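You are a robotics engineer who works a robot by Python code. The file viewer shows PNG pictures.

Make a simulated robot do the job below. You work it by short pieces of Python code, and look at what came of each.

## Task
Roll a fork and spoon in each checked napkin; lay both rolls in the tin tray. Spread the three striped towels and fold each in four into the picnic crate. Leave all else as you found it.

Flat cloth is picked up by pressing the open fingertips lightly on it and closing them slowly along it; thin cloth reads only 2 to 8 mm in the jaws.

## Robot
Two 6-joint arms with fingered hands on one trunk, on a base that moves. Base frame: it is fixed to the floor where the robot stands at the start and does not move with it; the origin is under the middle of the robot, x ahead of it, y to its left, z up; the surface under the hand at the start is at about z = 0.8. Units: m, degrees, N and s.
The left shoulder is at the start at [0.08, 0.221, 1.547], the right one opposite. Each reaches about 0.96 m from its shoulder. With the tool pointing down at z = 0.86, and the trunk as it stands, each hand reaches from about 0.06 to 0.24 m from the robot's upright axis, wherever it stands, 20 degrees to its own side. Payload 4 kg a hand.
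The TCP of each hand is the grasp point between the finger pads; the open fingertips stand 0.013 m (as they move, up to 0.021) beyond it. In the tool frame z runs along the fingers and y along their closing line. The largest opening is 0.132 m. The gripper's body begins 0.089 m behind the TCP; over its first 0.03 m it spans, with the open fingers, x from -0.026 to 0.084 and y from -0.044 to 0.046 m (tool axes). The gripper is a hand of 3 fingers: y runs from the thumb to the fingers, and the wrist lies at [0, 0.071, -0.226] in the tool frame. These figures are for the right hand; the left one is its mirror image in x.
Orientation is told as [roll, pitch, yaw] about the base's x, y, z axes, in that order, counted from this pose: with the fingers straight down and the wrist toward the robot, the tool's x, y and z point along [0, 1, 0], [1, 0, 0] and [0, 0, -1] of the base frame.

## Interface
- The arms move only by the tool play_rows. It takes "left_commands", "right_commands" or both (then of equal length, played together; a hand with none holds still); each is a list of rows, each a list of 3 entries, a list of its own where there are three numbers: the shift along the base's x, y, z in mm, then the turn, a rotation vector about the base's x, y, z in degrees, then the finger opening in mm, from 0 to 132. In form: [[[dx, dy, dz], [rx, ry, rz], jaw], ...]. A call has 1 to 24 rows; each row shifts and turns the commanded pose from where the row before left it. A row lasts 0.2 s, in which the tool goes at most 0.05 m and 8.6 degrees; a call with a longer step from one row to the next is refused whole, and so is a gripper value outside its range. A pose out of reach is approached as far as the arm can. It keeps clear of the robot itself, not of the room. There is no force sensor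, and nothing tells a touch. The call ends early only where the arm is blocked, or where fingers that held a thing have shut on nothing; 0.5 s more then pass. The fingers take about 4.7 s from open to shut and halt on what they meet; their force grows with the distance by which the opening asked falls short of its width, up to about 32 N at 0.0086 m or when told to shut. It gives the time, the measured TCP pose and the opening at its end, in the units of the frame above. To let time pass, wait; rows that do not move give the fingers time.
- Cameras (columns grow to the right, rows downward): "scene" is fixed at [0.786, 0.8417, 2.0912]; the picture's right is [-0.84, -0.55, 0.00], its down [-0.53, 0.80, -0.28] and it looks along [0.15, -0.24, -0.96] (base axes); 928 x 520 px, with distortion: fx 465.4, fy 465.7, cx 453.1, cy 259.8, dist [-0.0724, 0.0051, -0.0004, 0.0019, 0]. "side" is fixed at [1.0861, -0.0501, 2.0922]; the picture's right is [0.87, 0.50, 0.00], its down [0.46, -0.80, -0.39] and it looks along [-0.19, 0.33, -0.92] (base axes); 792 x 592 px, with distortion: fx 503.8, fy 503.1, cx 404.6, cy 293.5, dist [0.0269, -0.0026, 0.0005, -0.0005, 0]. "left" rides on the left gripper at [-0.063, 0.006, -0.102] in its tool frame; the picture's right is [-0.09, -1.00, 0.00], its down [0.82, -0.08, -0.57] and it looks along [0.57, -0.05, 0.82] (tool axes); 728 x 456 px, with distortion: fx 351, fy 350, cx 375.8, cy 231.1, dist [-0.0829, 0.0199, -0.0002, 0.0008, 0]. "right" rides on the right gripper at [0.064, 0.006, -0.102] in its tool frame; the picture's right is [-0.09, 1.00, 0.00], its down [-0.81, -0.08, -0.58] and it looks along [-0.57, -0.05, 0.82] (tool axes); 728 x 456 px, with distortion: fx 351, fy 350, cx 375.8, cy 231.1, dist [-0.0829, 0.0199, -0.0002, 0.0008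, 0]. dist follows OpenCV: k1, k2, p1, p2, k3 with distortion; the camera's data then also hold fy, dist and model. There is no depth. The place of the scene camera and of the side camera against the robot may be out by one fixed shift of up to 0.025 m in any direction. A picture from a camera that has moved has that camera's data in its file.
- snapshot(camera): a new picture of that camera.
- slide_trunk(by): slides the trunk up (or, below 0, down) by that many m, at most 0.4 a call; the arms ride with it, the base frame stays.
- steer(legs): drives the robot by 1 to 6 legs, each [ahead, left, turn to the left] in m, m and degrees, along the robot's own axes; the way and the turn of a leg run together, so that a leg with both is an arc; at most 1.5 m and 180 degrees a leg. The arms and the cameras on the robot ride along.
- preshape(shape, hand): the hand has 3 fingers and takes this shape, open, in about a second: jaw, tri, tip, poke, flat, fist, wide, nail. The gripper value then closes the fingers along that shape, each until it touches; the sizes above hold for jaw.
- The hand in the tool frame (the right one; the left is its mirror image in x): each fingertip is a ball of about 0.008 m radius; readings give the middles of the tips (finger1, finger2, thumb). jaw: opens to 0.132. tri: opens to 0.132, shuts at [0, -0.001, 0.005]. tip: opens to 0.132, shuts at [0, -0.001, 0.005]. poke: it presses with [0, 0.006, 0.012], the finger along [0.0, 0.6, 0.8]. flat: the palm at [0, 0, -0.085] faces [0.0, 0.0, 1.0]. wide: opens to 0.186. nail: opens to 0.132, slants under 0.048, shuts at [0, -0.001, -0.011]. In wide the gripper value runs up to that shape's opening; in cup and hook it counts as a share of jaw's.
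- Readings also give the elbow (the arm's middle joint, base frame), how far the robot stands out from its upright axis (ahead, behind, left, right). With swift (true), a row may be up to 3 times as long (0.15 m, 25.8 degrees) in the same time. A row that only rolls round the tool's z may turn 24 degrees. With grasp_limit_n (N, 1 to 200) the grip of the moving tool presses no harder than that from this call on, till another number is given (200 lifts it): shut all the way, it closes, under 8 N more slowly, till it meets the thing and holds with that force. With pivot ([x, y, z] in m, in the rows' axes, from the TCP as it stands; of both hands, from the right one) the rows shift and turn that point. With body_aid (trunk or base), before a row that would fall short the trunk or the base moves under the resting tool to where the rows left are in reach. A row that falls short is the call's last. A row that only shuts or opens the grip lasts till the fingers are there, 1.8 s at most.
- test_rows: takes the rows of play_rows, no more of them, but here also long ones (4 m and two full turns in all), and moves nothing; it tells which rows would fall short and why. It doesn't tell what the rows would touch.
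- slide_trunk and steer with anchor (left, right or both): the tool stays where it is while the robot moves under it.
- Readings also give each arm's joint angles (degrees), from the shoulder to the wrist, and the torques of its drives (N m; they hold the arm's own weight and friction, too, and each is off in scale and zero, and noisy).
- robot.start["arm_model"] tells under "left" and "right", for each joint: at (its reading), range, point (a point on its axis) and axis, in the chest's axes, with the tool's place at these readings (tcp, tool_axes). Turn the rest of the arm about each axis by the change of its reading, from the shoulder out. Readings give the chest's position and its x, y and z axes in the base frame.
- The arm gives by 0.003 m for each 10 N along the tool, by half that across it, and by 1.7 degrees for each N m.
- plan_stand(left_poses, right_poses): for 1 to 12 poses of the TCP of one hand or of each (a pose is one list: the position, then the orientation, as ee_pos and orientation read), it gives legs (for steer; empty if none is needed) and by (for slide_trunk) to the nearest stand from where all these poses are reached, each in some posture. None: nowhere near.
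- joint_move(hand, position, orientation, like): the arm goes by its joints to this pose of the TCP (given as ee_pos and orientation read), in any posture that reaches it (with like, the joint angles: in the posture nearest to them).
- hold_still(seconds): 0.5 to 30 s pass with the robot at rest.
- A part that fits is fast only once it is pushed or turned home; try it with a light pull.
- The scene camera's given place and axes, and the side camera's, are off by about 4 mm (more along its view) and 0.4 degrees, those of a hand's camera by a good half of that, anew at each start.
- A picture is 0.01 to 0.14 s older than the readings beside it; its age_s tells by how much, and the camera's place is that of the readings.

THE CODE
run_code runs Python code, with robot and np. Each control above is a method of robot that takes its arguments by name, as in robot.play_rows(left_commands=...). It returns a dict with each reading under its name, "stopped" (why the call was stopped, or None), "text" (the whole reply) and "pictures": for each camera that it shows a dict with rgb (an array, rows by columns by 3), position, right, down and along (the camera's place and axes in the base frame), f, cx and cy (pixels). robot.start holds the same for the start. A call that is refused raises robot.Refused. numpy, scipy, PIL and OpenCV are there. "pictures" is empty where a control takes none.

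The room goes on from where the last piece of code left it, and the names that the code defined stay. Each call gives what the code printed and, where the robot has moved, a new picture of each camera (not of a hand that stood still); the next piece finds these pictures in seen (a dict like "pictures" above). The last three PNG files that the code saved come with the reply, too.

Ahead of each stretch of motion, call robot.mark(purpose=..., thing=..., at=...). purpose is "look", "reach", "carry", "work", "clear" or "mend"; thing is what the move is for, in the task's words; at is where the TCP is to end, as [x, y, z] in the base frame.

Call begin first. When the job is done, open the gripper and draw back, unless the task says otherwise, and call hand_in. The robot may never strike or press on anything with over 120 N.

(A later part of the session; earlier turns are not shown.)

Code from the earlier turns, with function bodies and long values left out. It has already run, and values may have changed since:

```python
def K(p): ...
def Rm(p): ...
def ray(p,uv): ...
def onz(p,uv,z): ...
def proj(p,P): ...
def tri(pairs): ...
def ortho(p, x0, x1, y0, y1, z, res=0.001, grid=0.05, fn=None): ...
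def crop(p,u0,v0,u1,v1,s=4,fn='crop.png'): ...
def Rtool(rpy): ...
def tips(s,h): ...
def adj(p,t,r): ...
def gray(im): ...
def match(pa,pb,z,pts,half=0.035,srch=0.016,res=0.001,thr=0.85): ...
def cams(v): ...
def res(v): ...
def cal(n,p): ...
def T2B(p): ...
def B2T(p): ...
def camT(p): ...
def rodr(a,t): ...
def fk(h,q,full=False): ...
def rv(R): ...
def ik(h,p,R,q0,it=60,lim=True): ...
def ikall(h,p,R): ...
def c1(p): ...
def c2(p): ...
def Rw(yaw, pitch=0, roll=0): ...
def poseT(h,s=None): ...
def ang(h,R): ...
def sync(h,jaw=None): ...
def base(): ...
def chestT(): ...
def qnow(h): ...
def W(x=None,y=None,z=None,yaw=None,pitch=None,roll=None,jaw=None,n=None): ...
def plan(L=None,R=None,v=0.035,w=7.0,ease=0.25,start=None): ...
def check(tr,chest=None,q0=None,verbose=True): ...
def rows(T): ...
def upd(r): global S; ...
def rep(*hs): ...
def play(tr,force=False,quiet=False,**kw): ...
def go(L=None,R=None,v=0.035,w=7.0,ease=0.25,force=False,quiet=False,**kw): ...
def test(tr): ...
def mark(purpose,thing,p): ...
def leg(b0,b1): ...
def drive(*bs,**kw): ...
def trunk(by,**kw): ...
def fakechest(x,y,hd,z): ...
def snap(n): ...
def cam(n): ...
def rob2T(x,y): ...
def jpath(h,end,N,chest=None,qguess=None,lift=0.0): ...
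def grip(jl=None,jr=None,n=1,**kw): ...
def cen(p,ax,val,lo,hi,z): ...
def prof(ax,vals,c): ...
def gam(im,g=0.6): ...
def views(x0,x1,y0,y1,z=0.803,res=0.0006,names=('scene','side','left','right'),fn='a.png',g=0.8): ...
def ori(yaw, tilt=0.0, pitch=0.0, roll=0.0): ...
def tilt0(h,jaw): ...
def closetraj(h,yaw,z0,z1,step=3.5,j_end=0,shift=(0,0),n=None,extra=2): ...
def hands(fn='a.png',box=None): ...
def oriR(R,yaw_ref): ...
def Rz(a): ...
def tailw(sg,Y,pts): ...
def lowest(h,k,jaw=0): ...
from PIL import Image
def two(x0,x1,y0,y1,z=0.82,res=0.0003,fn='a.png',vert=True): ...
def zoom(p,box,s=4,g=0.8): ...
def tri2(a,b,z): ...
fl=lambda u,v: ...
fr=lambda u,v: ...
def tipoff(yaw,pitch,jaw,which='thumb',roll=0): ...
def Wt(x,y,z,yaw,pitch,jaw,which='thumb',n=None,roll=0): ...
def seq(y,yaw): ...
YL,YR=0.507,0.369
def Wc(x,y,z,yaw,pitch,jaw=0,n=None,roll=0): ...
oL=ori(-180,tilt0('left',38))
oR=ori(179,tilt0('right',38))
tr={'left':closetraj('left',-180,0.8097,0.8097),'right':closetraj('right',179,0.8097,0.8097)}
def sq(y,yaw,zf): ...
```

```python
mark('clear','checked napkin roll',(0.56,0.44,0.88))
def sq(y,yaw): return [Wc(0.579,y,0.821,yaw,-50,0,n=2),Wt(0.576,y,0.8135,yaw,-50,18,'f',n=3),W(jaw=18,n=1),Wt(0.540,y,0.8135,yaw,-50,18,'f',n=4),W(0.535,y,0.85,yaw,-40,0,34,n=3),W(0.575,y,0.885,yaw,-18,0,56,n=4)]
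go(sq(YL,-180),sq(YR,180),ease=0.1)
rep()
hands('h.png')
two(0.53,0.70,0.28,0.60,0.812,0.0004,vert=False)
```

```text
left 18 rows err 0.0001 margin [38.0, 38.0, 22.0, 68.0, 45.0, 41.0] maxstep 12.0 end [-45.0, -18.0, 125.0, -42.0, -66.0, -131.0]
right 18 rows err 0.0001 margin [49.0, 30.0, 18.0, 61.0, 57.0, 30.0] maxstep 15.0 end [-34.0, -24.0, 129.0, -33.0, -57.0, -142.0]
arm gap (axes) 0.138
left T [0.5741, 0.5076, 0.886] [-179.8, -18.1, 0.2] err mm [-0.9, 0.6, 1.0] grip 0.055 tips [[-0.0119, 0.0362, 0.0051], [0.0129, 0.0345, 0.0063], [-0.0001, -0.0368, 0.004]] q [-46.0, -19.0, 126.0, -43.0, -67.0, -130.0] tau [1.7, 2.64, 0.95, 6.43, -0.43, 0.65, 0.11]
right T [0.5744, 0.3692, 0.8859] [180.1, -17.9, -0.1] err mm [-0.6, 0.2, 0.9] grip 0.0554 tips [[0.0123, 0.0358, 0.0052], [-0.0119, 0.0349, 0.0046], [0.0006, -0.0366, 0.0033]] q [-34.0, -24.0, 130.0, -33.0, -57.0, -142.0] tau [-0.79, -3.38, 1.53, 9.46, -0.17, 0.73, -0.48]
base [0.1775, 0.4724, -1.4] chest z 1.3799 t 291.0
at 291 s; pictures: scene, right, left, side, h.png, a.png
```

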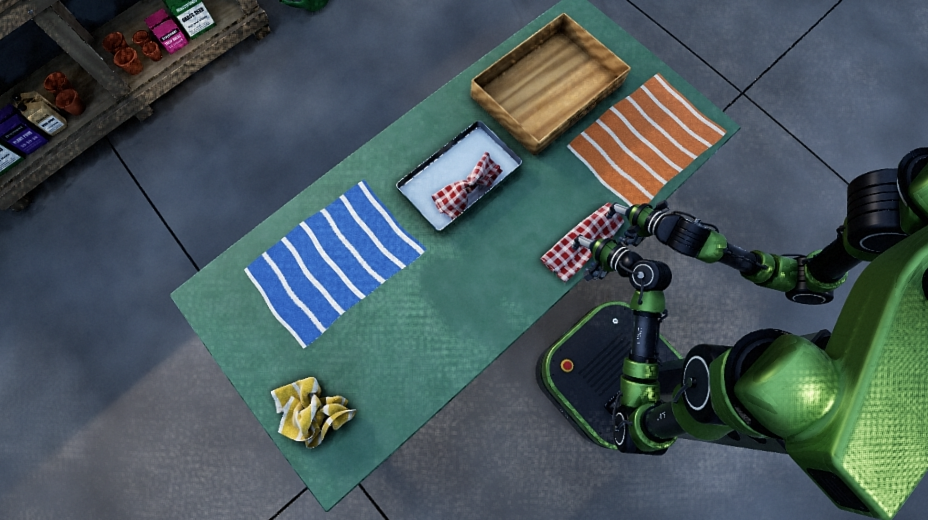

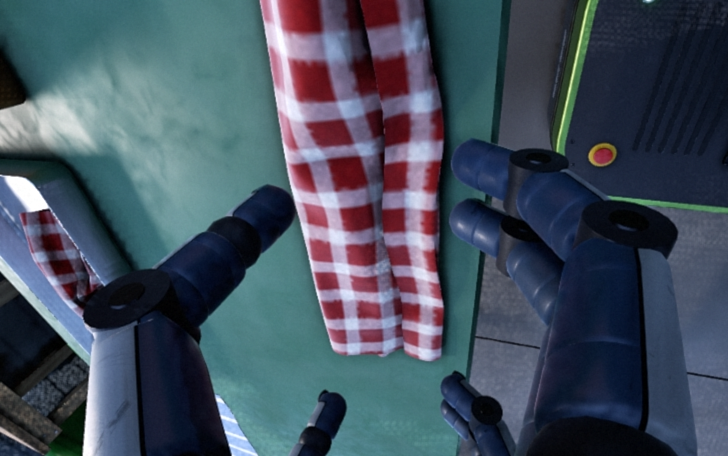

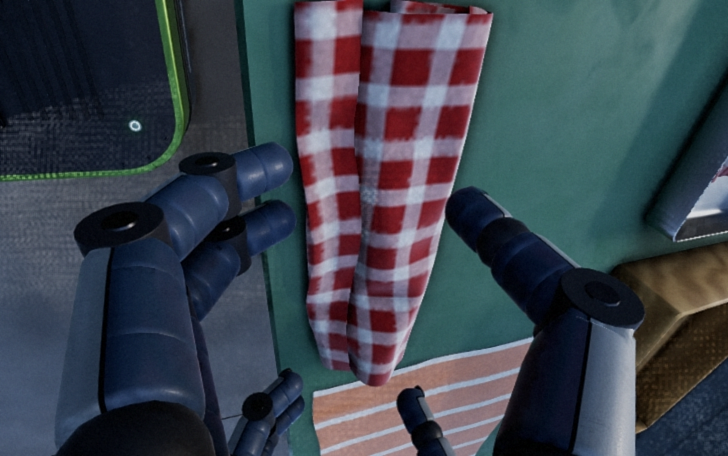

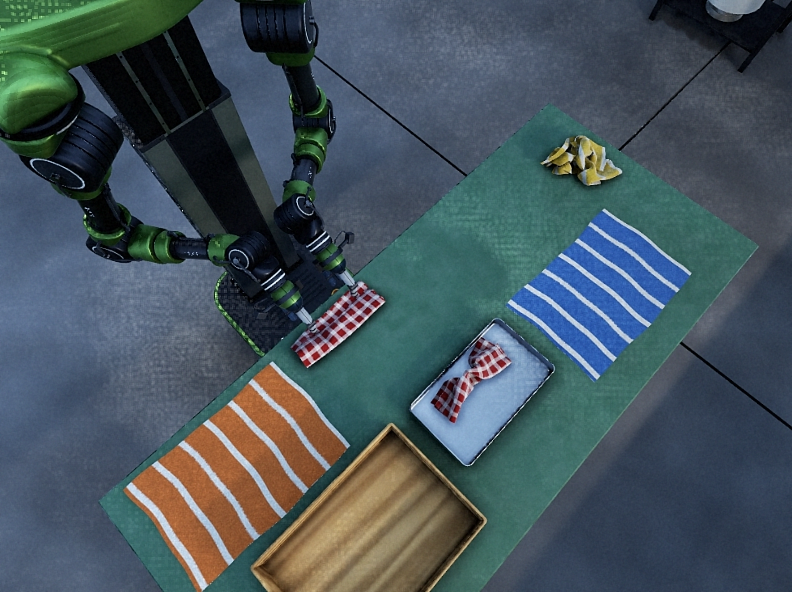

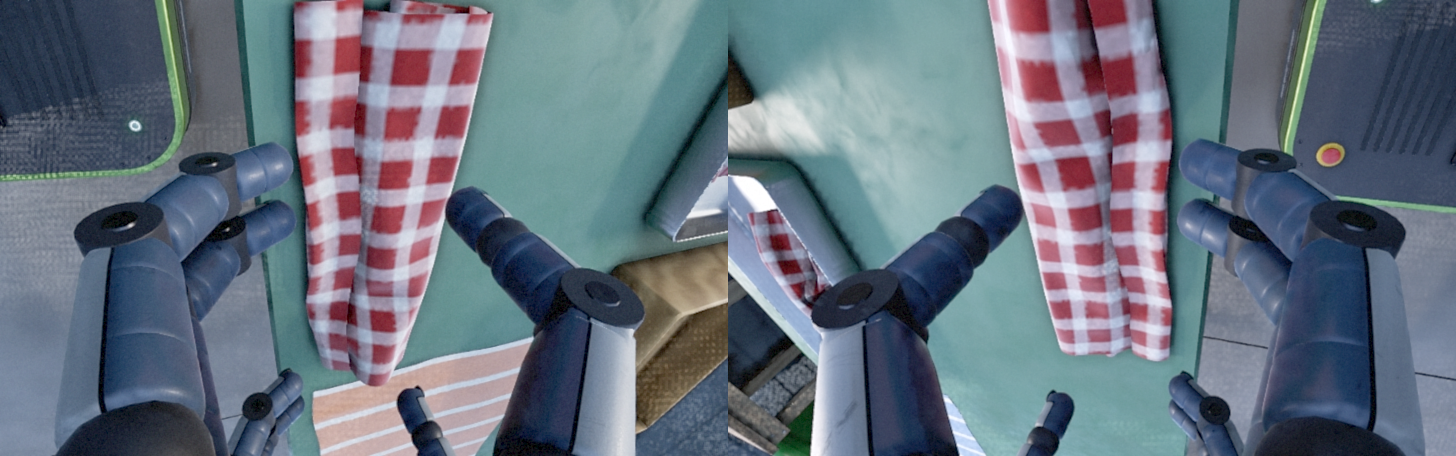

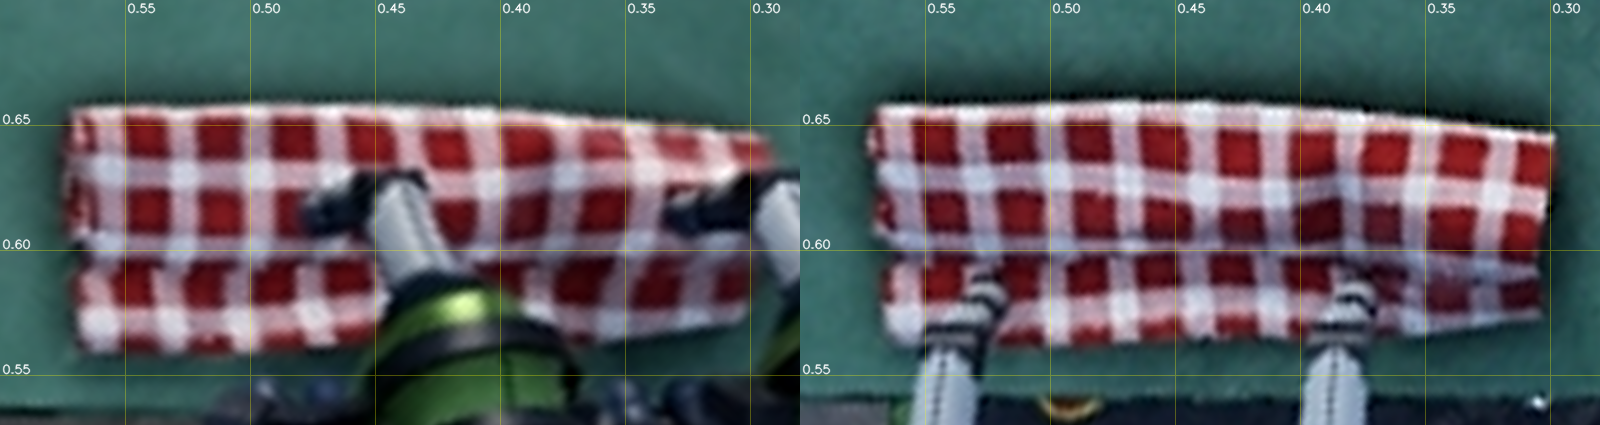

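```python
mark('reach','checked napkin roll',(0.635,0.44,0.816))
L=[W(0.625,0.509,0.865,-180,-2,0,52),W(0.635,0.509,0.835,-180,0,0,52,n=2),W(0.635,0.509,0.8158,-180,0,0,52,n=3)]
R=[W(0.625,0.377,0.865,180,-2,0,52),W(0.634,0.378,0.835,180,0,0,52,n=2),W(0.634,0.378,0.8158,180,0,0,52,n=3)]
go(L,R)
rep()
hands('h.png')
```

```text
left 9 rows err 0.0001 margin [62.0, 48.0, 22.0, 122.0, 41.0, 23.0] maxstep 10.0 end [-30.0, -4.0, 106.0, -21.0, -68.0, -147.0]
right 9 rows err 0.0001 margin [73.0, 42.0, 18.0, 131.0, 43.0, 15.0] maxstep 8.0 end [-24.0, -6.0, 109.0, -15.0, -66.0, -156.0]
arm gap (axes) 0.131
left T [0.6348, 0.5095, 0.8165] [-179.8, 0.1, -0.1] err mm [-0.2, 0.5, 0.7] grip 0.0519 tips [[-0.0115, 0.0348, 0.0048], [0.0123, 0.0336, 0.0053], [-0.0003, -0.0348, 0.0043]] q [-30.0, -4.0, 107.0, -21.0, -69.0, -147.0] tau [0.51, 6.78, 0.05, 6.9, -0.2, 0.7, 0.1]
right T [0.6342, 0.3786, 0.8167] [180.0, 0.0, -0.1] err mm [0.2, 0.6, 0.9] grip 0.0523 tips [[0.0117, 0.0338, 0.006], [-0.0117, 0.0338, 0.0054], [0.0, -0.0347, 0.0039]] q [-24.0, -7.0, 110.0, -16.0, -66.0, -156.0] tau [-1.18, -0.08, 0.09, 9.44, -0.12, 0.6, -0.34]
base [0.1775, 0.4724, -1.4] chest z 1.3799 t 293.2
at 293 s; pictures: scene, right, left, side, h.png
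```

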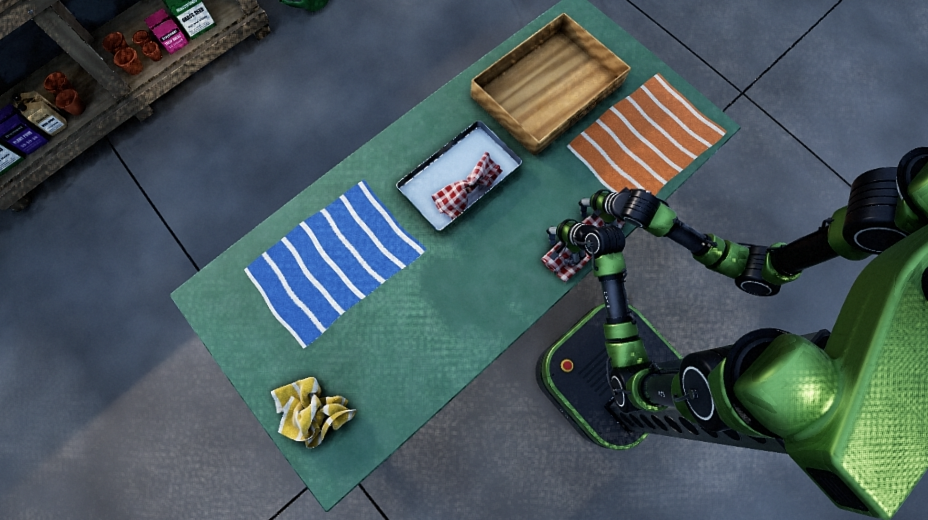

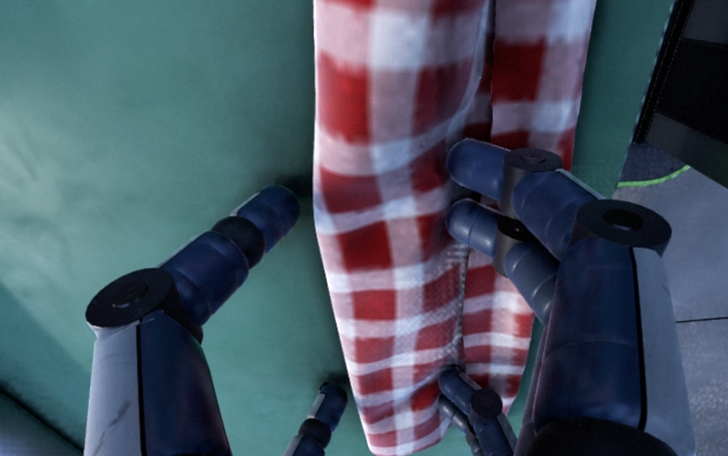

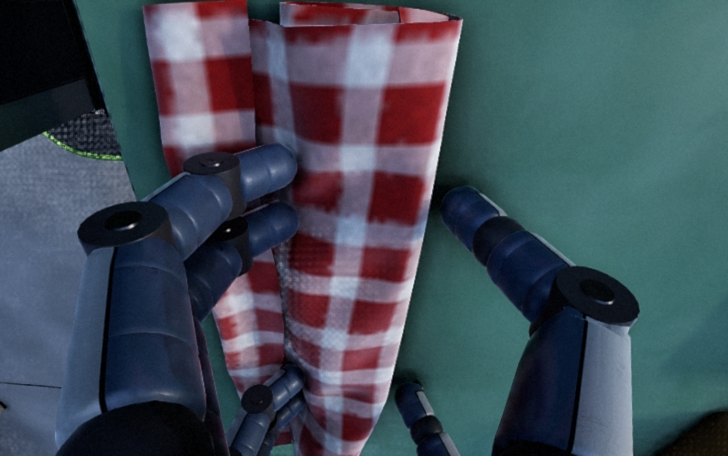

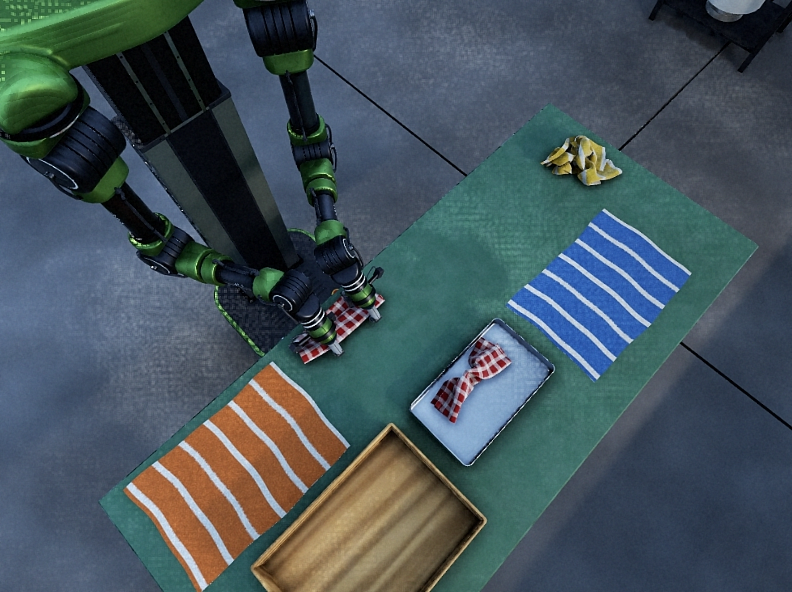

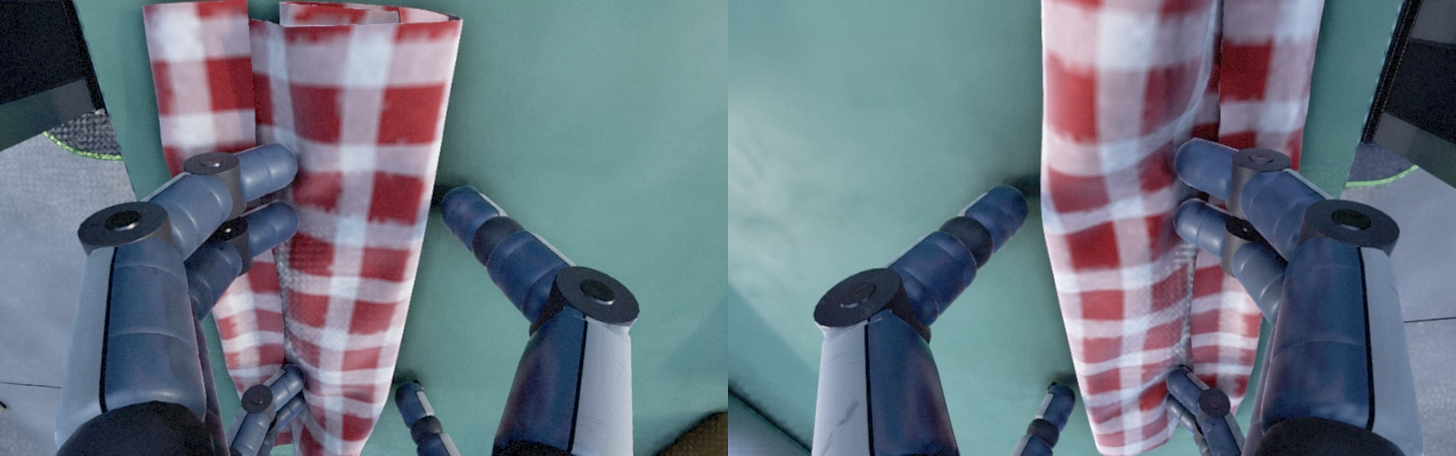

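```python
L=[W(0.632,0.509,0.8152,-180,1.5,0,38,n=3),W(0.628,0.509,0.8150,-180,2,0,16,n=4),W(0.627,0.509,0.8148,-180,2,0,0,n=3),W(jaw=0,n=1)]
R=[W(0.631,0.378,0.8150,180,1.2,0,38,n=3),W(0.630,0.378,0.8148,180,1.2,0,16,n=4),W(0.630,0.378,0.8148,180,1.2,0,0,n=3),W(jaw=0,n=1)]
go(L,R,ease=0,quiet=True,grasp_limit_n=10)
rep()
hands('b.png')
mark('carry','checked napkin roll',(1.05,0.57,0.83))
go([W(0.629,0.509,0.84,-180,0,0,0,n=4)],[W(0.631,0.378,0.838,180,0,0,0,n=4)],quiet=True)
rep()
hands('h.png')
```

```text
left T [0.6267, 0.5091, 0.8171] [-179.8, 1.8, 0.1] err mm [-0.3, 0.1, 2.3] grip 0.0129 tips [[-0.0121, 0.0124, 0.0046], [0.0115, 0.0138, 0.0054], [0.0002, -0.0105, 0.002]] q [-30.0, -4.0, 108.0, -20.0, -71.0, -147.0] tau [2.02, 5.93, 0.2, 5.49, -0.03, 0.34, 0.05]
right T [0.6305, 0.3783, 0.8158] [180.0, 0.9, -0.1] err mm [0.5, 0.3, 1.0] grip 0.0152 tips [[0.0123, 0.0151, 0.0048], [-0.0122, 0.0141, 0.0046], [0.0003, -0.0152, 0.0026]] q [-24.0, -7.0, 110.0, -15.0, -67.0, -156.0] tau [-0.9, -0.41, 1.52, 7.98, -0.15, 0.34, -0.3]
base [0.1775, 0.4724, -1.4] chest z 1.38 t 296.6
left T [0.6282, 0.5092, 0.8404] [-179.9, 0.2, 0.1] err mm [-0.8, 0.2, 0.4] grip 0.0059 tips [[-0.012, 0.0082, 0.0039], [0.0125, 0.0087, 0.0041], [0.0005, -0.0067, 0.0019]] q [-31.0, -5.0, 112.0, -21.0, -73.0, -148.0] tau [1.04, 6.27, 0.56, 6.52, -0.38, 0.39, 0.12]
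right T [0.6308, 0.3782, 0.8382] [180.0, 0.2, -0.1] err mm [-0.2, 0.2, 0.2] grip 0.0133 tips [[0.0118, 0.0134, 0.0054], [-0.0118, 0.0141, 0.005], [0.0007, -0.0146, 0.0021]] q [-24.0, -7.0, 114.0, -15.0, -70.0, -157.0] tau [-0.71, -0.3, 0.52, 9.78, -0.23, 0.5, -0.49]
base [0.1775, 0.4724, -1.4] chest z 1.3799 t 299.6
at 300 s; pictures: scene, right, left, side, b.png, h.png
```

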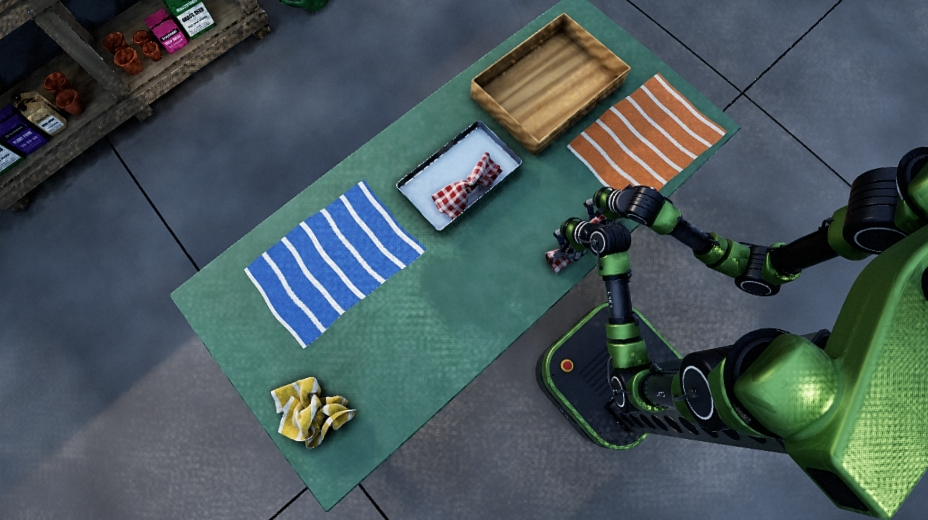

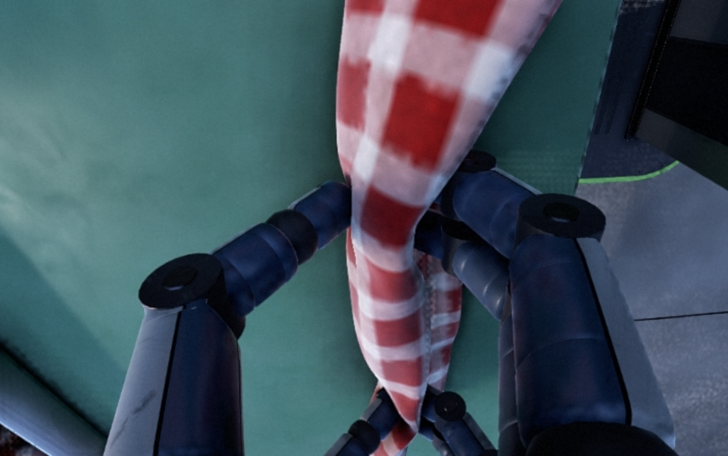

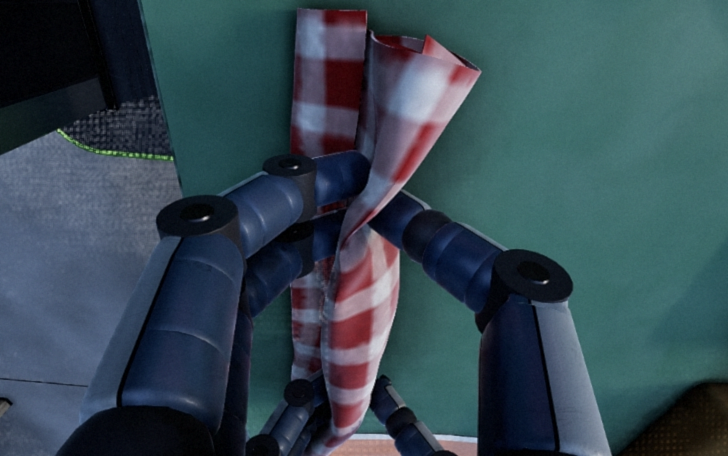

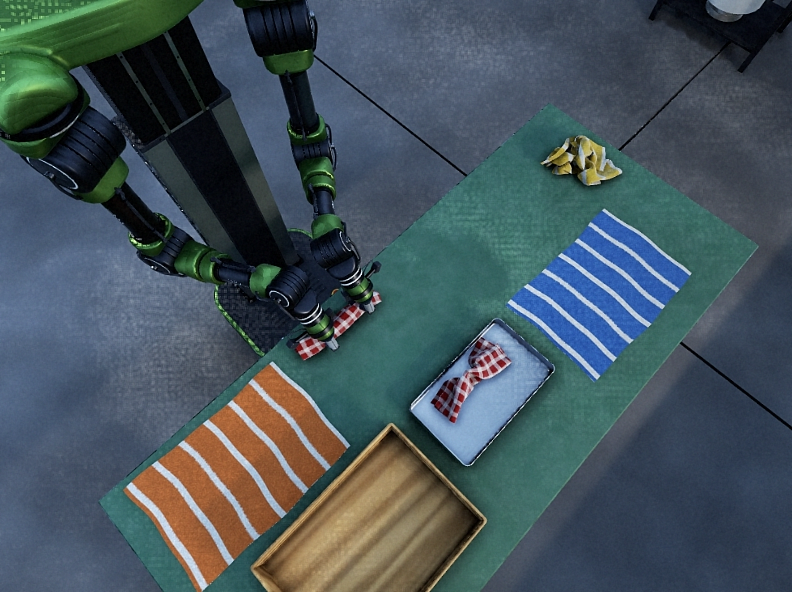

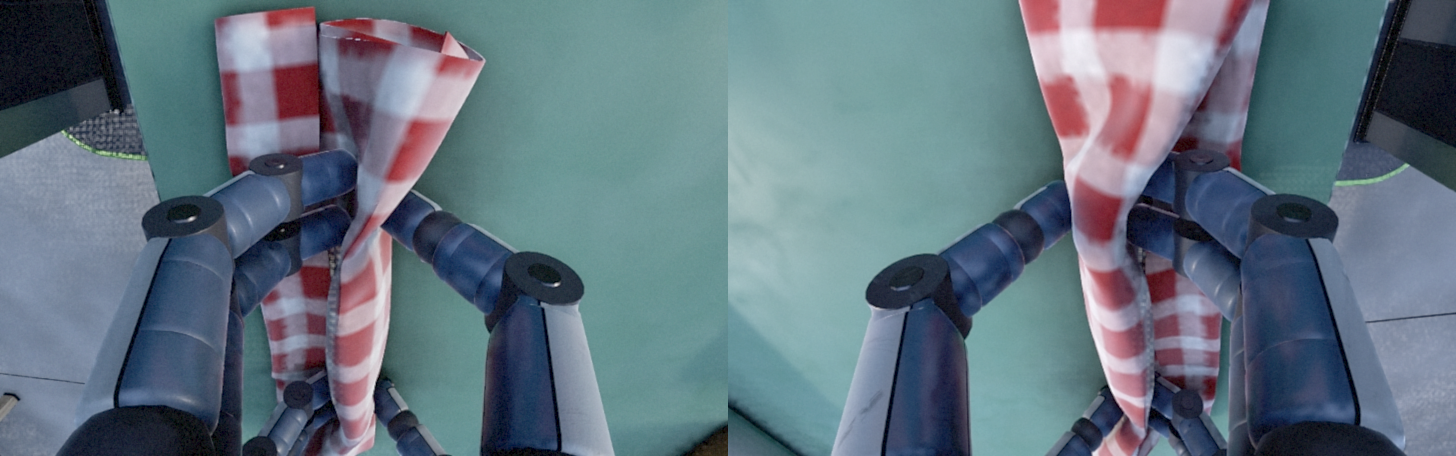

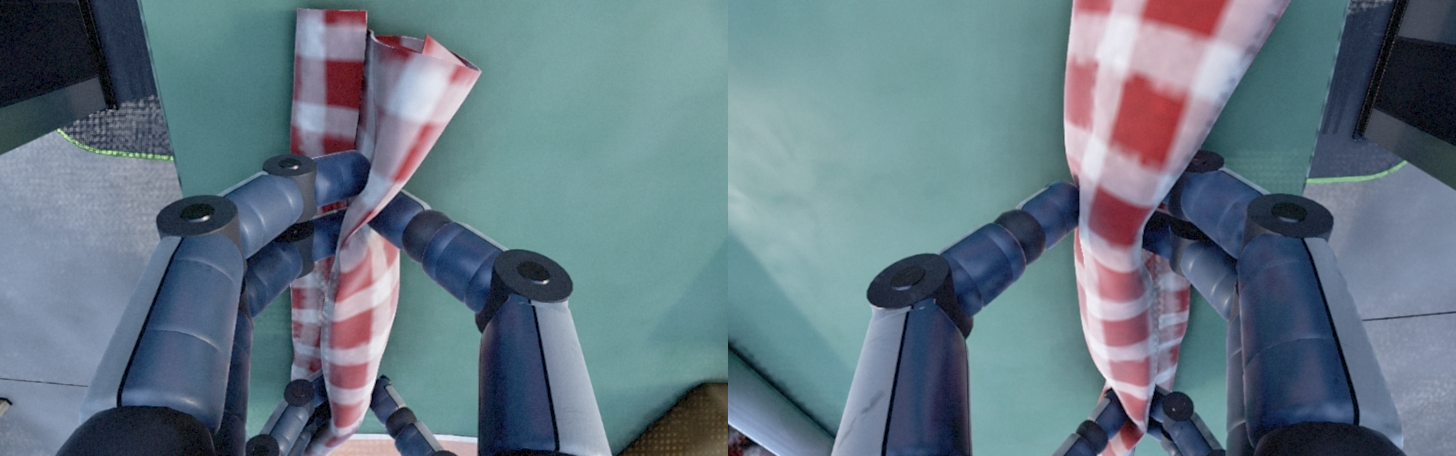

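```python
go([W(0.635,0.509,0.885,-180,0,0,0,n=4),W(0.66,0.509,0.935,-180,-5,0,0,n=4)],[W(0.636,0.378,0.880,180,0,0,0,n=4),W(0.66,0.378,0.926,180,-5,0,0,n=4)],quiet=True)
rep()
hands('h.png')
two(0.58,0.74,0.27,0.62,0.89,0.0004,vert=False)
```

```text
left T [0.6586, 0.5094, 0.9358] [-179.9, -4.9, -0.1] err mm [-1.4, 0.4, 0.8] grip 0.0059 tips [[-0.012, 0.0082, 0.0039], [0.0125, 0.0087, 0.0041], [0.0005, -0.0067, 0.0019]] q [-30.0, 1.0, 121.0, -22.0, -82.0, -154.0] tau [2.97, 8.36, 0.37, 5.81, -0.58, 0.66, -0.05]
right T [0.6604, 0.3784, 0.9261] [180.3, -5.0, -0.1] err mm [0.4, 0.4, 0.1] grip 0.0137 tips [[0.0118, 0.0134, 0.0054], [-0.0118, 0.0141, 0.005], [0.0007, -0.0146, 0.0021]] q [-24.0, -2.0, 122.0, -16.0, -78.0, -161.0] tau [-1.07, 1.28, 1.32, 8.35, -0.49, 0.31, -0.54]
base [0.1775, 0.4724, -1.4] chest z 1.3799 t 302.5
at 303 s; pictures: scene, right, left, side, h.png, a.png
```

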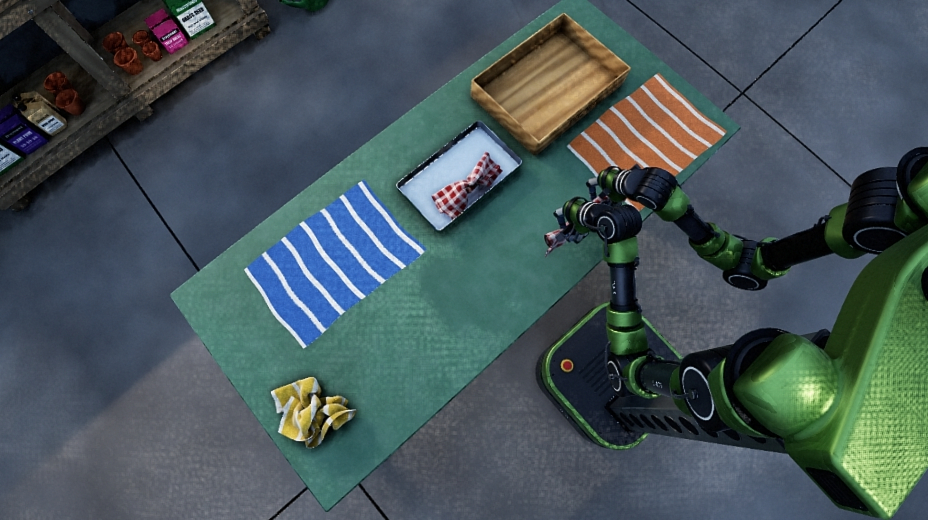

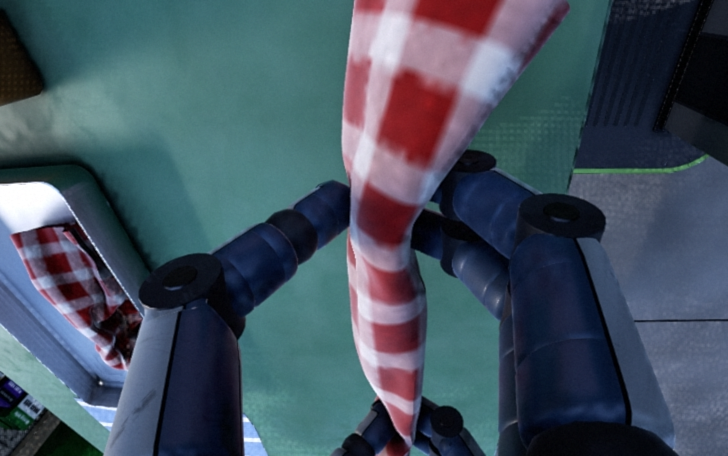

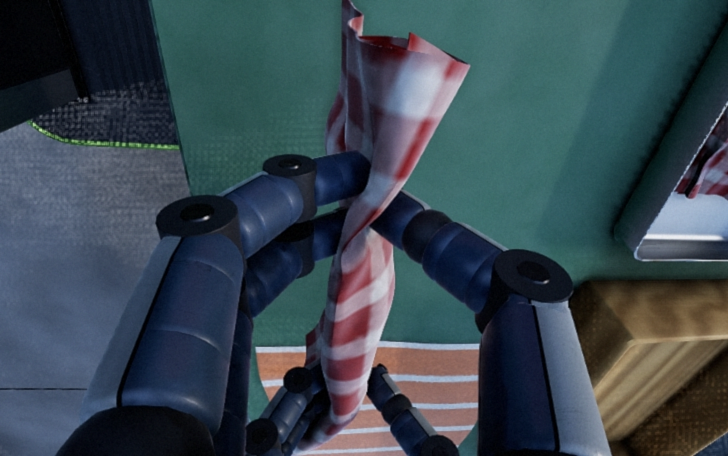

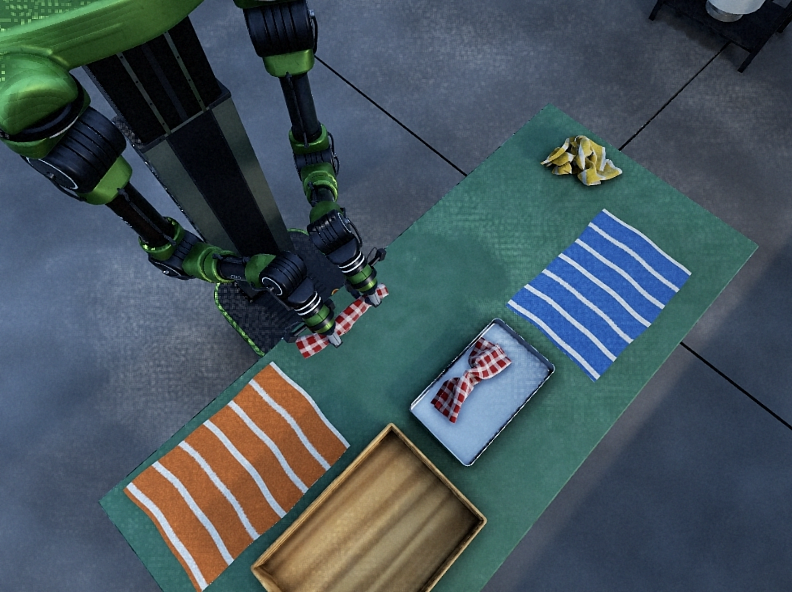

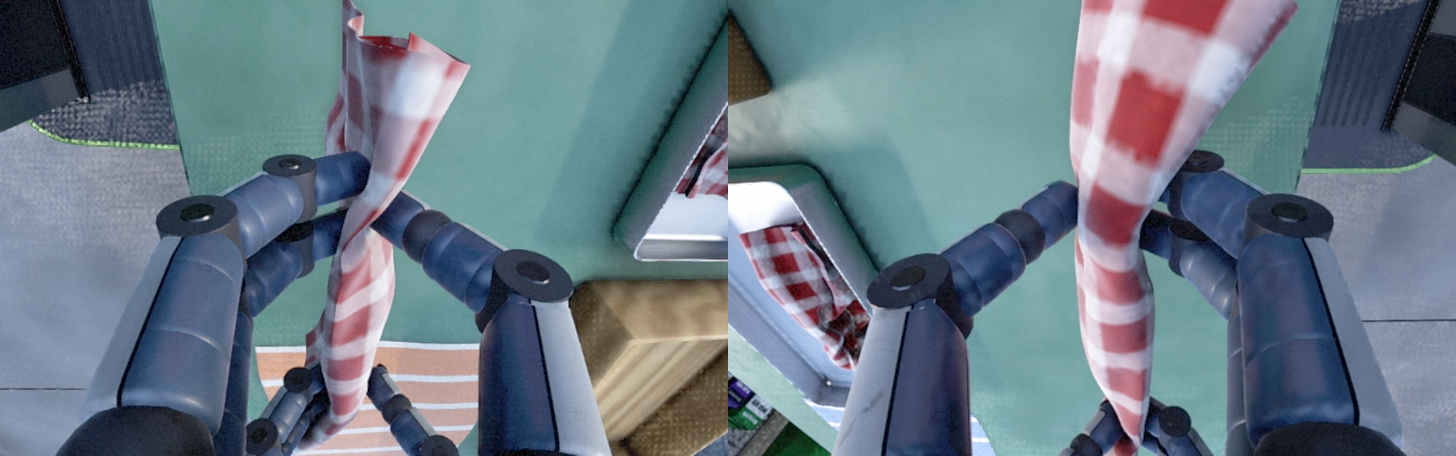

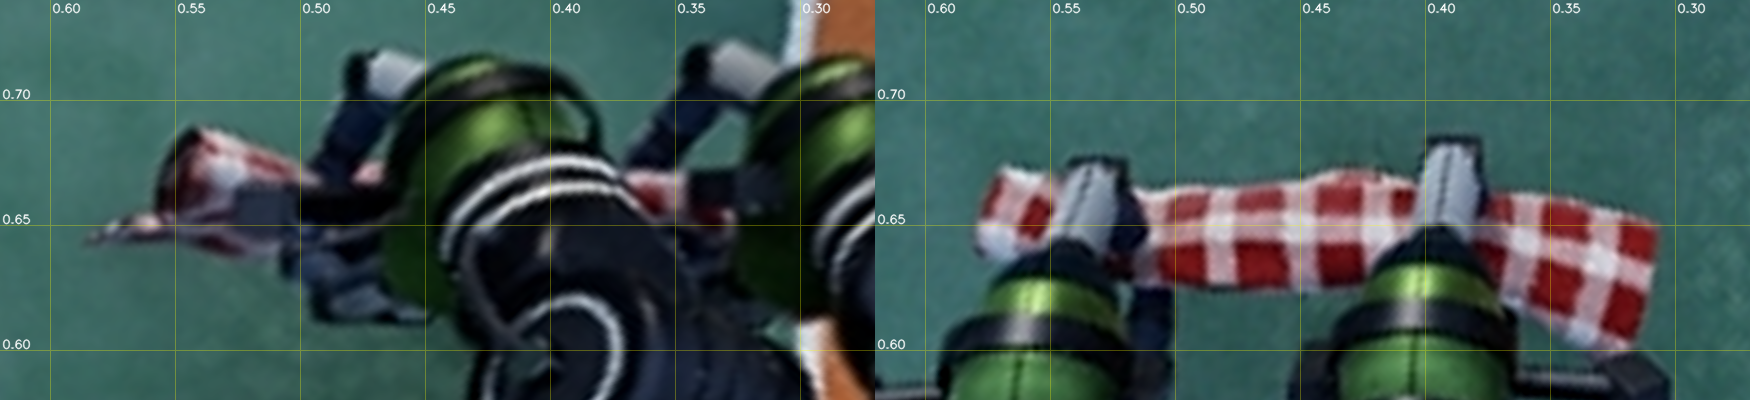

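```python
drive((0.37,0.571,0))
rep()
L=[W(0.95,0.635,0.945,-180,-6,0,0),W(1.07,0.643,0.935,-180,-10,0,0),W(1.093,0.643,0.903,-180,-10,0,0)]
R=[W(0.95,0.504,0.938,180,-6,0,0),W(1.07,0.512,0.928,180,-10,0,0),W(1.093,0.512,0.897,180,-10,0,0)]
go(L,R,v=0.026,ease=0.4)
rep()
hands('h.png')
two(0.98,1.16,0.39,0.76,0.83,0.00045,vert=False)
```

```text
left T [0.8474, 0.6196, 0.9358] [-178.5, -5.0, -0.1] err mm [0.0, 0.0, 0.0] grip 0.0059 tips [[-0.012, 0.0082, 0.0039], [0.0125, 0.0087, 0.0041], [0.0005, -0.0067, 0.0019]] q [-30.0, 1.0, 121.0, -22.0, -82.0, -154.0] tau [2.72, 9.55, -0.19, 6.21, -0.4, 0.7, -0.01]
right T [0.8522, 0.4891, 0.9262] [181.7, -5.1, 0.1] err mm [0.0, 0.0, 0.0] grip 0.0133 tips [[0.0118, 0.0134, 0.0054], [-0.0118, 0.0141, 0.005], [0.0007, -0.0146, 0.0021]] q [-24.0, -2.0, 122.0, -16.0, -78.0, -161.0] tau [0.1, 1.68, 0.6, 8.84, -0.28, 0.52, -0.62]
base [0.3705, 0.57, 0.1] chest z 1.3799 t 311.3
left 13 rows err 0.0001 margin [78.0, 67.0, 27.0, 143.0, 33.0, 9.0] maxstep 5.0 end [-16.0, 29.0, 73.0, -14.0, -55.0, -162.0]
right 13 rows err 0.0001 margin [84.0, 65.0, 25.0, 148.0, 37.0, 10.0] maxstep 5.0 end [-17.0, 30.0, 72.0, -16.0, -54.0, -160.0]
arm gap (axes) 0.131
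left T [1.0934, 0.6426, 0.9025] [-179.9, -9.9, 0.0] err mm [0.4, -0.4, -0.5] grip 0.0059 tips [[-0.012, 0.0082, 0.0039], [0.0115, 0.0084, 0.0045], [0.0005, -0.0067, 0.0019]] q [-16.0, 29.0, 75.0, -15.0, -56.0, -161.0] tau [1.71, 17.82, -0.33, 6.97, -0.5, 0.84, -0.03]
right T [1.0928, 0.5123, 0.8968] [179.8, -9.7, -0.0] err mm [-0.2, 0.3, -0.2] grip 0.0133 tips [[0.0118, 0.0134, 0.0054], [-0.0118, 0.0141, 0.005], [0.0007, -0.0146, 0.0021]] q [-17.0, 29.0, 74.0, -16.0, -55.0, -160.0] tau [0.35, 9.56, 1.24, 10.1, -0.34, 0.61, -0.41]
base [0.3704, 0.57, 0.1] chest z 1.3799 t 314.8
at 316 s; pictures: scene, right, left, side, h.png, a.png
```

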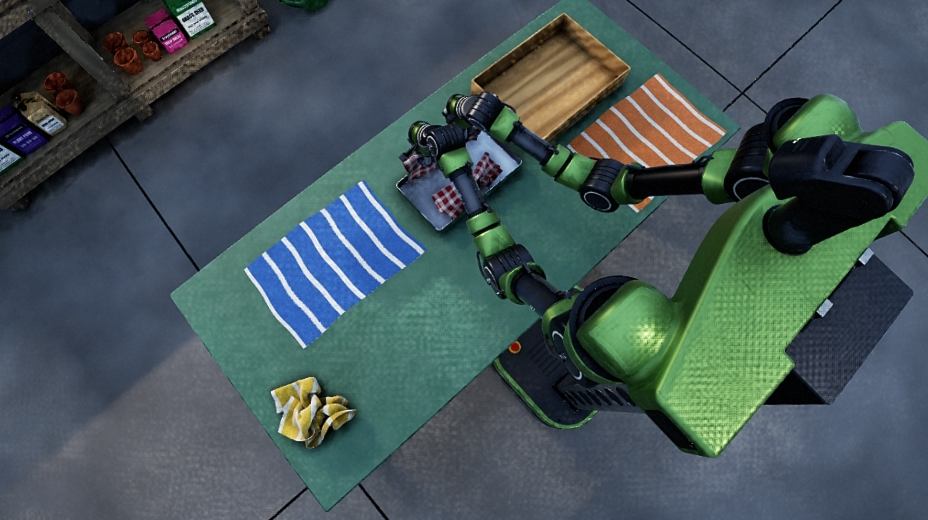

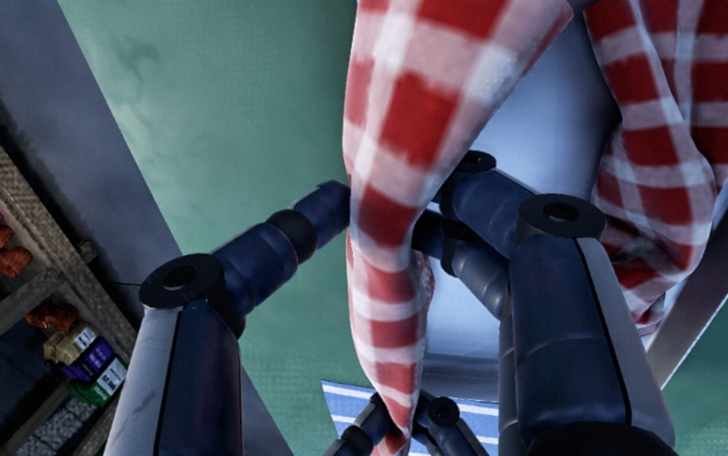

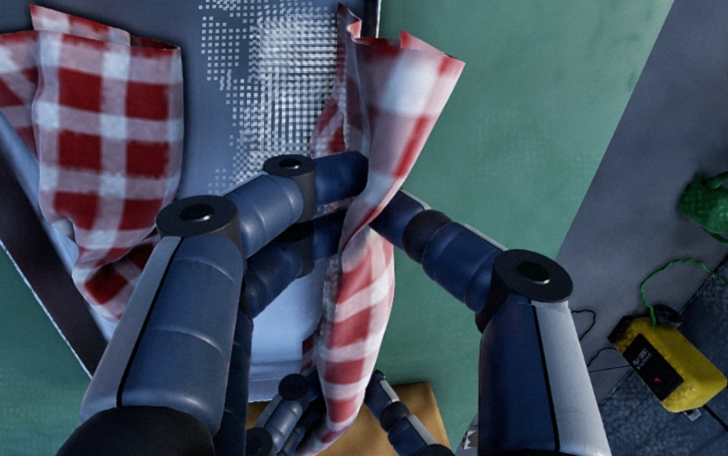

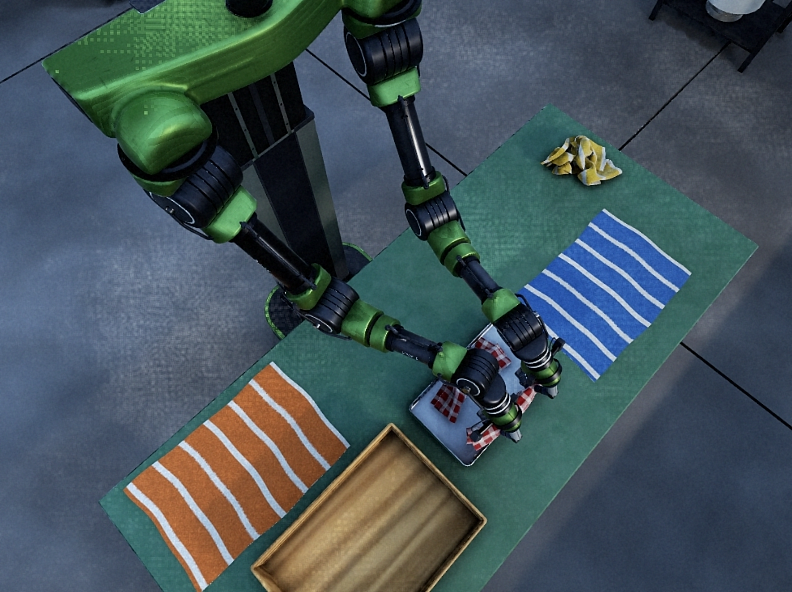

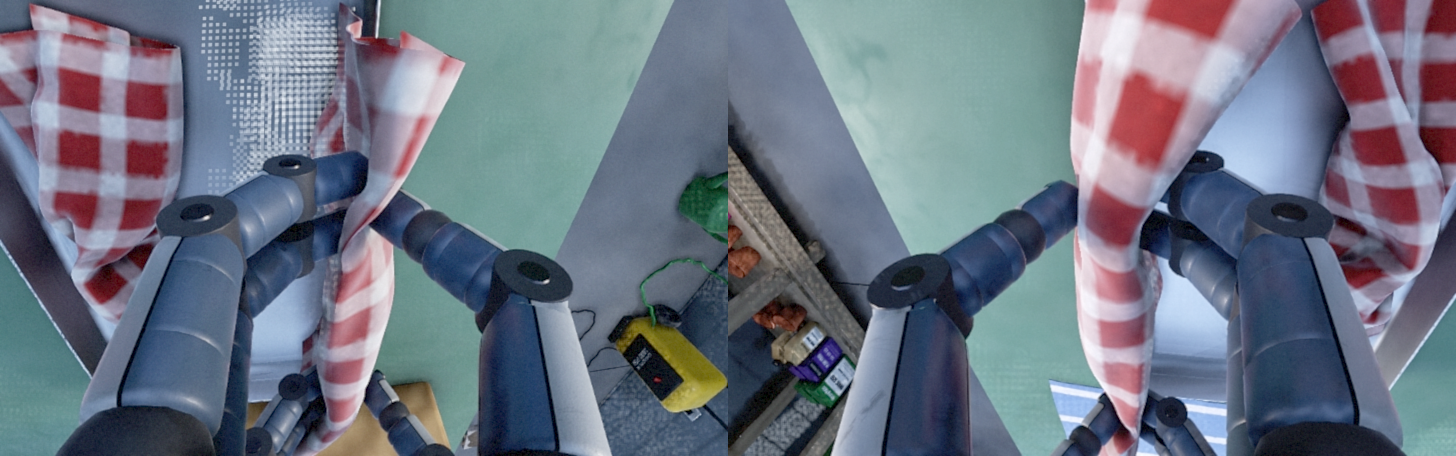

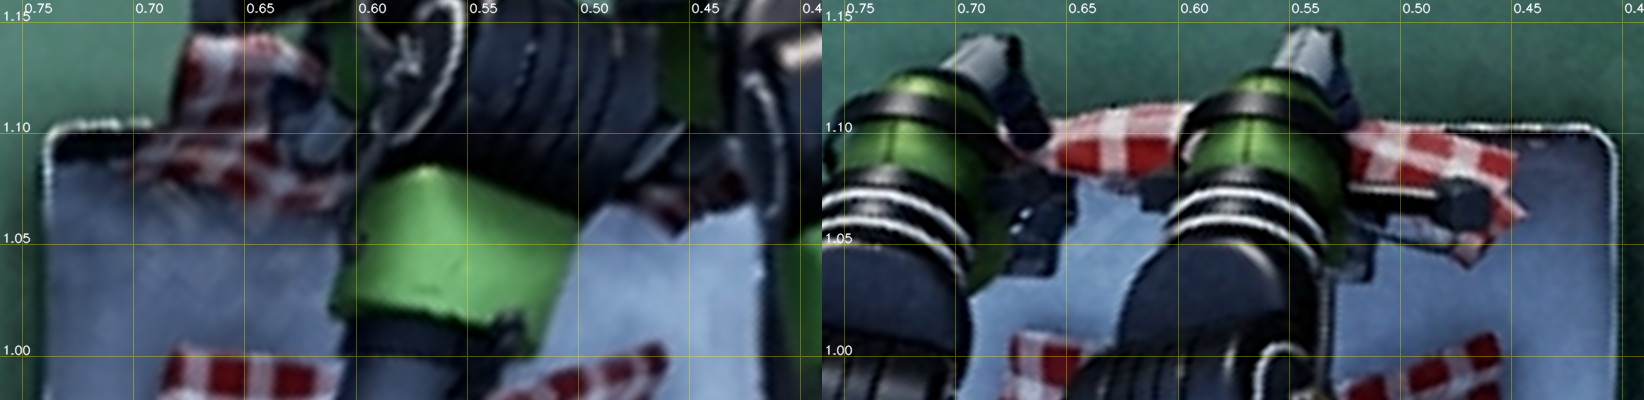

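```python
ps_,pl_=snap('scene'),snap('left')
u=np.ravel(proj(ps_,np.array([1.085,0.703,0.83])))
print(tri([(ps_,u),(pl_,(339,4))]))
a=zoom(pl_,(270,0,420,240),4); b=zoom(ps_,(385,130,445,200),14)[:960]
Image.fromarray(np.hstack([a,b])).save('a.png')
```

```text
(array([1.0857256 , 0.70155637, 0.82719211]), [0.0008692544164333558, 0.0008692544164335016])
at 316 s; pictures: a.png
```

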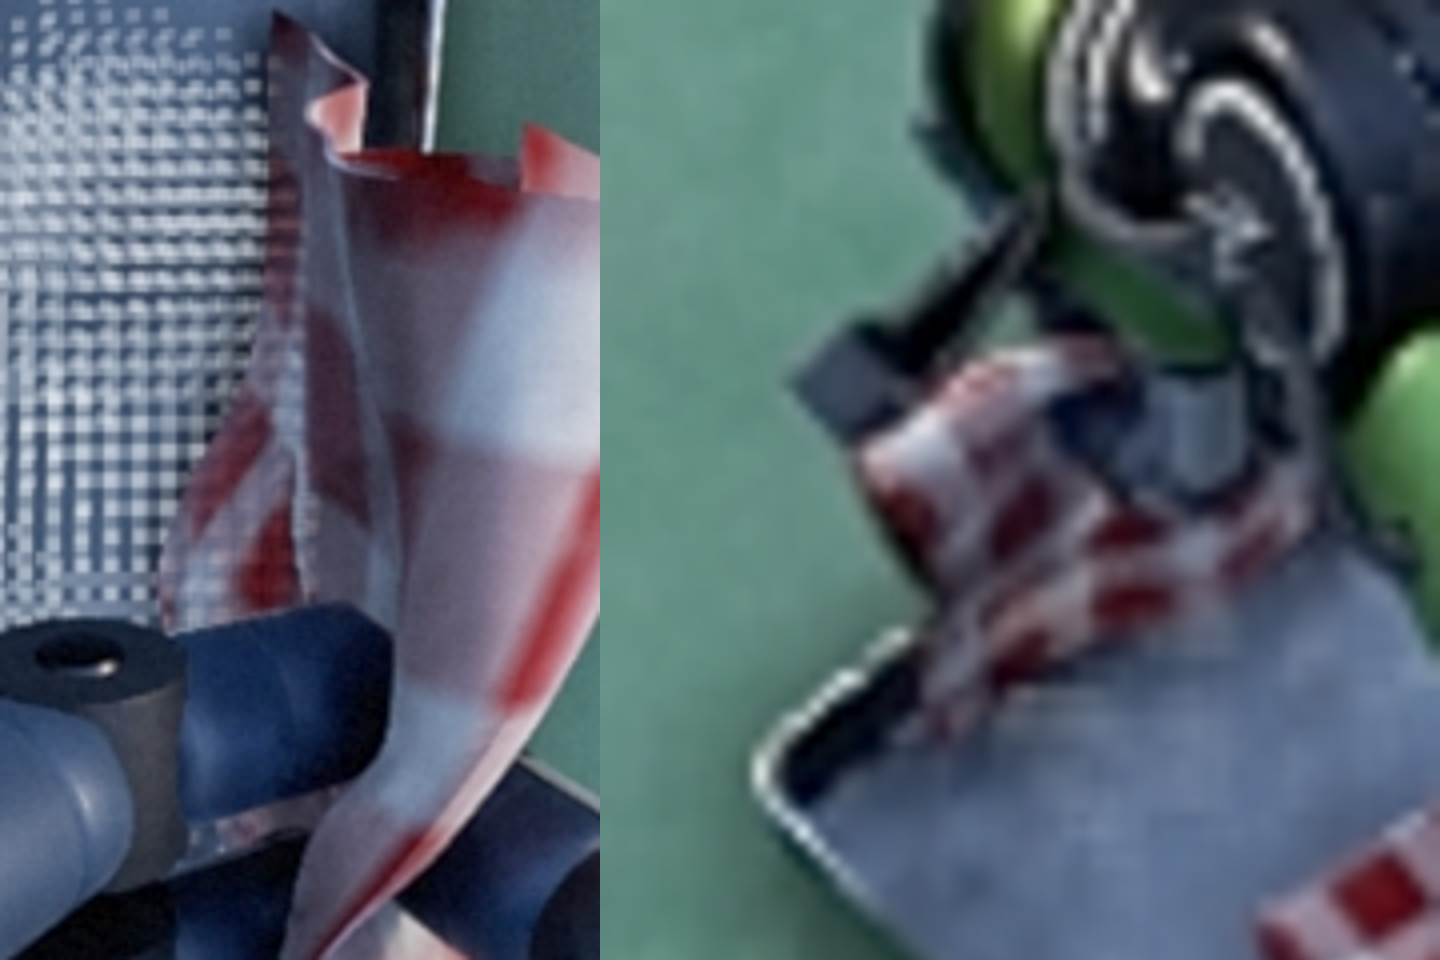

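```python
def sq(y,yaw,dz): return [W(1.105,y,0.915+dz,yaw,-14,0,0,n=2),W(1.146,y,0.910+dz,yaw,-22,0,0,n=2),W(1.148,y,0.880+dz,yaw,-24,0,0,n=2),W(1.105,y,0.870+dz,yaw,-18,0,0,n=2),W(1.062,y,0.862+dz,yaw,-8,0,0,n=3),W(1.040,y,0.845+dz,yaw,2,0,0,n=3)]
go(sq(0.643,-180,0.003),sq(0.512,180,0))
rep()
hands('h.png')
two(0.96,1.14,0.39,0.76,0.82,0.00045,vert=False)
```

```text
left 16 rows err 0.0001 margin [91.0, 91.0, 62.0, 139.0, 53.0, 10.0] maxstep 6.0 end [-16.0, 27.0, 71.0, -11.0, -62.0, -162.0]
right 16 rows err 0.0001 margin [90.0, 91.0, 61.0, 136.0, 54.0, 11.0] maxstep 6.0 end [-17.0, 28.0, 69.0, -12.0, -61.0, -161.0]
arm gap (axes) 0.131
left T [1.0402, 0.6426, 0.8478] [-180.0, 1.9, 0.1] err mm [0.2, -0.4, -0.2] grip 0.0059 tips [[-0.012, 0.0082, 0.0039], [0.0119, 0.008, 0.0032], [0.0005, -0.0067, 0.0019]] q [-16.0, 27.0, 72.0, -11.0, -62.0, -162.0] tau [2.03, 16.55, 0.01, 6.57, -0.34, 0.51, 0.04]
right T [1.0393, 0.512, 0.8445] [179.9, 2.2, 0.1] err mm [-0.7, 0.0, -0.5] grip 0.0133 tips [[0.0121, 0.0132, 0.0039], [-0.0125, 0.0134, 0.0056], [0.0007, -0.0146, 0.0021]] q [-17.0, 27.0, 71.0, -12.0, -62.0, -161.0] tau [0.84, 9.13, 1.24, 9.91, -0.33, 0.28, -0.49]
base [0.3705, 0.57, 0.1] chest z 1.3799 t 320.4
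at 320 s; pictures: scene, right, left, side, h.png, a.png
```

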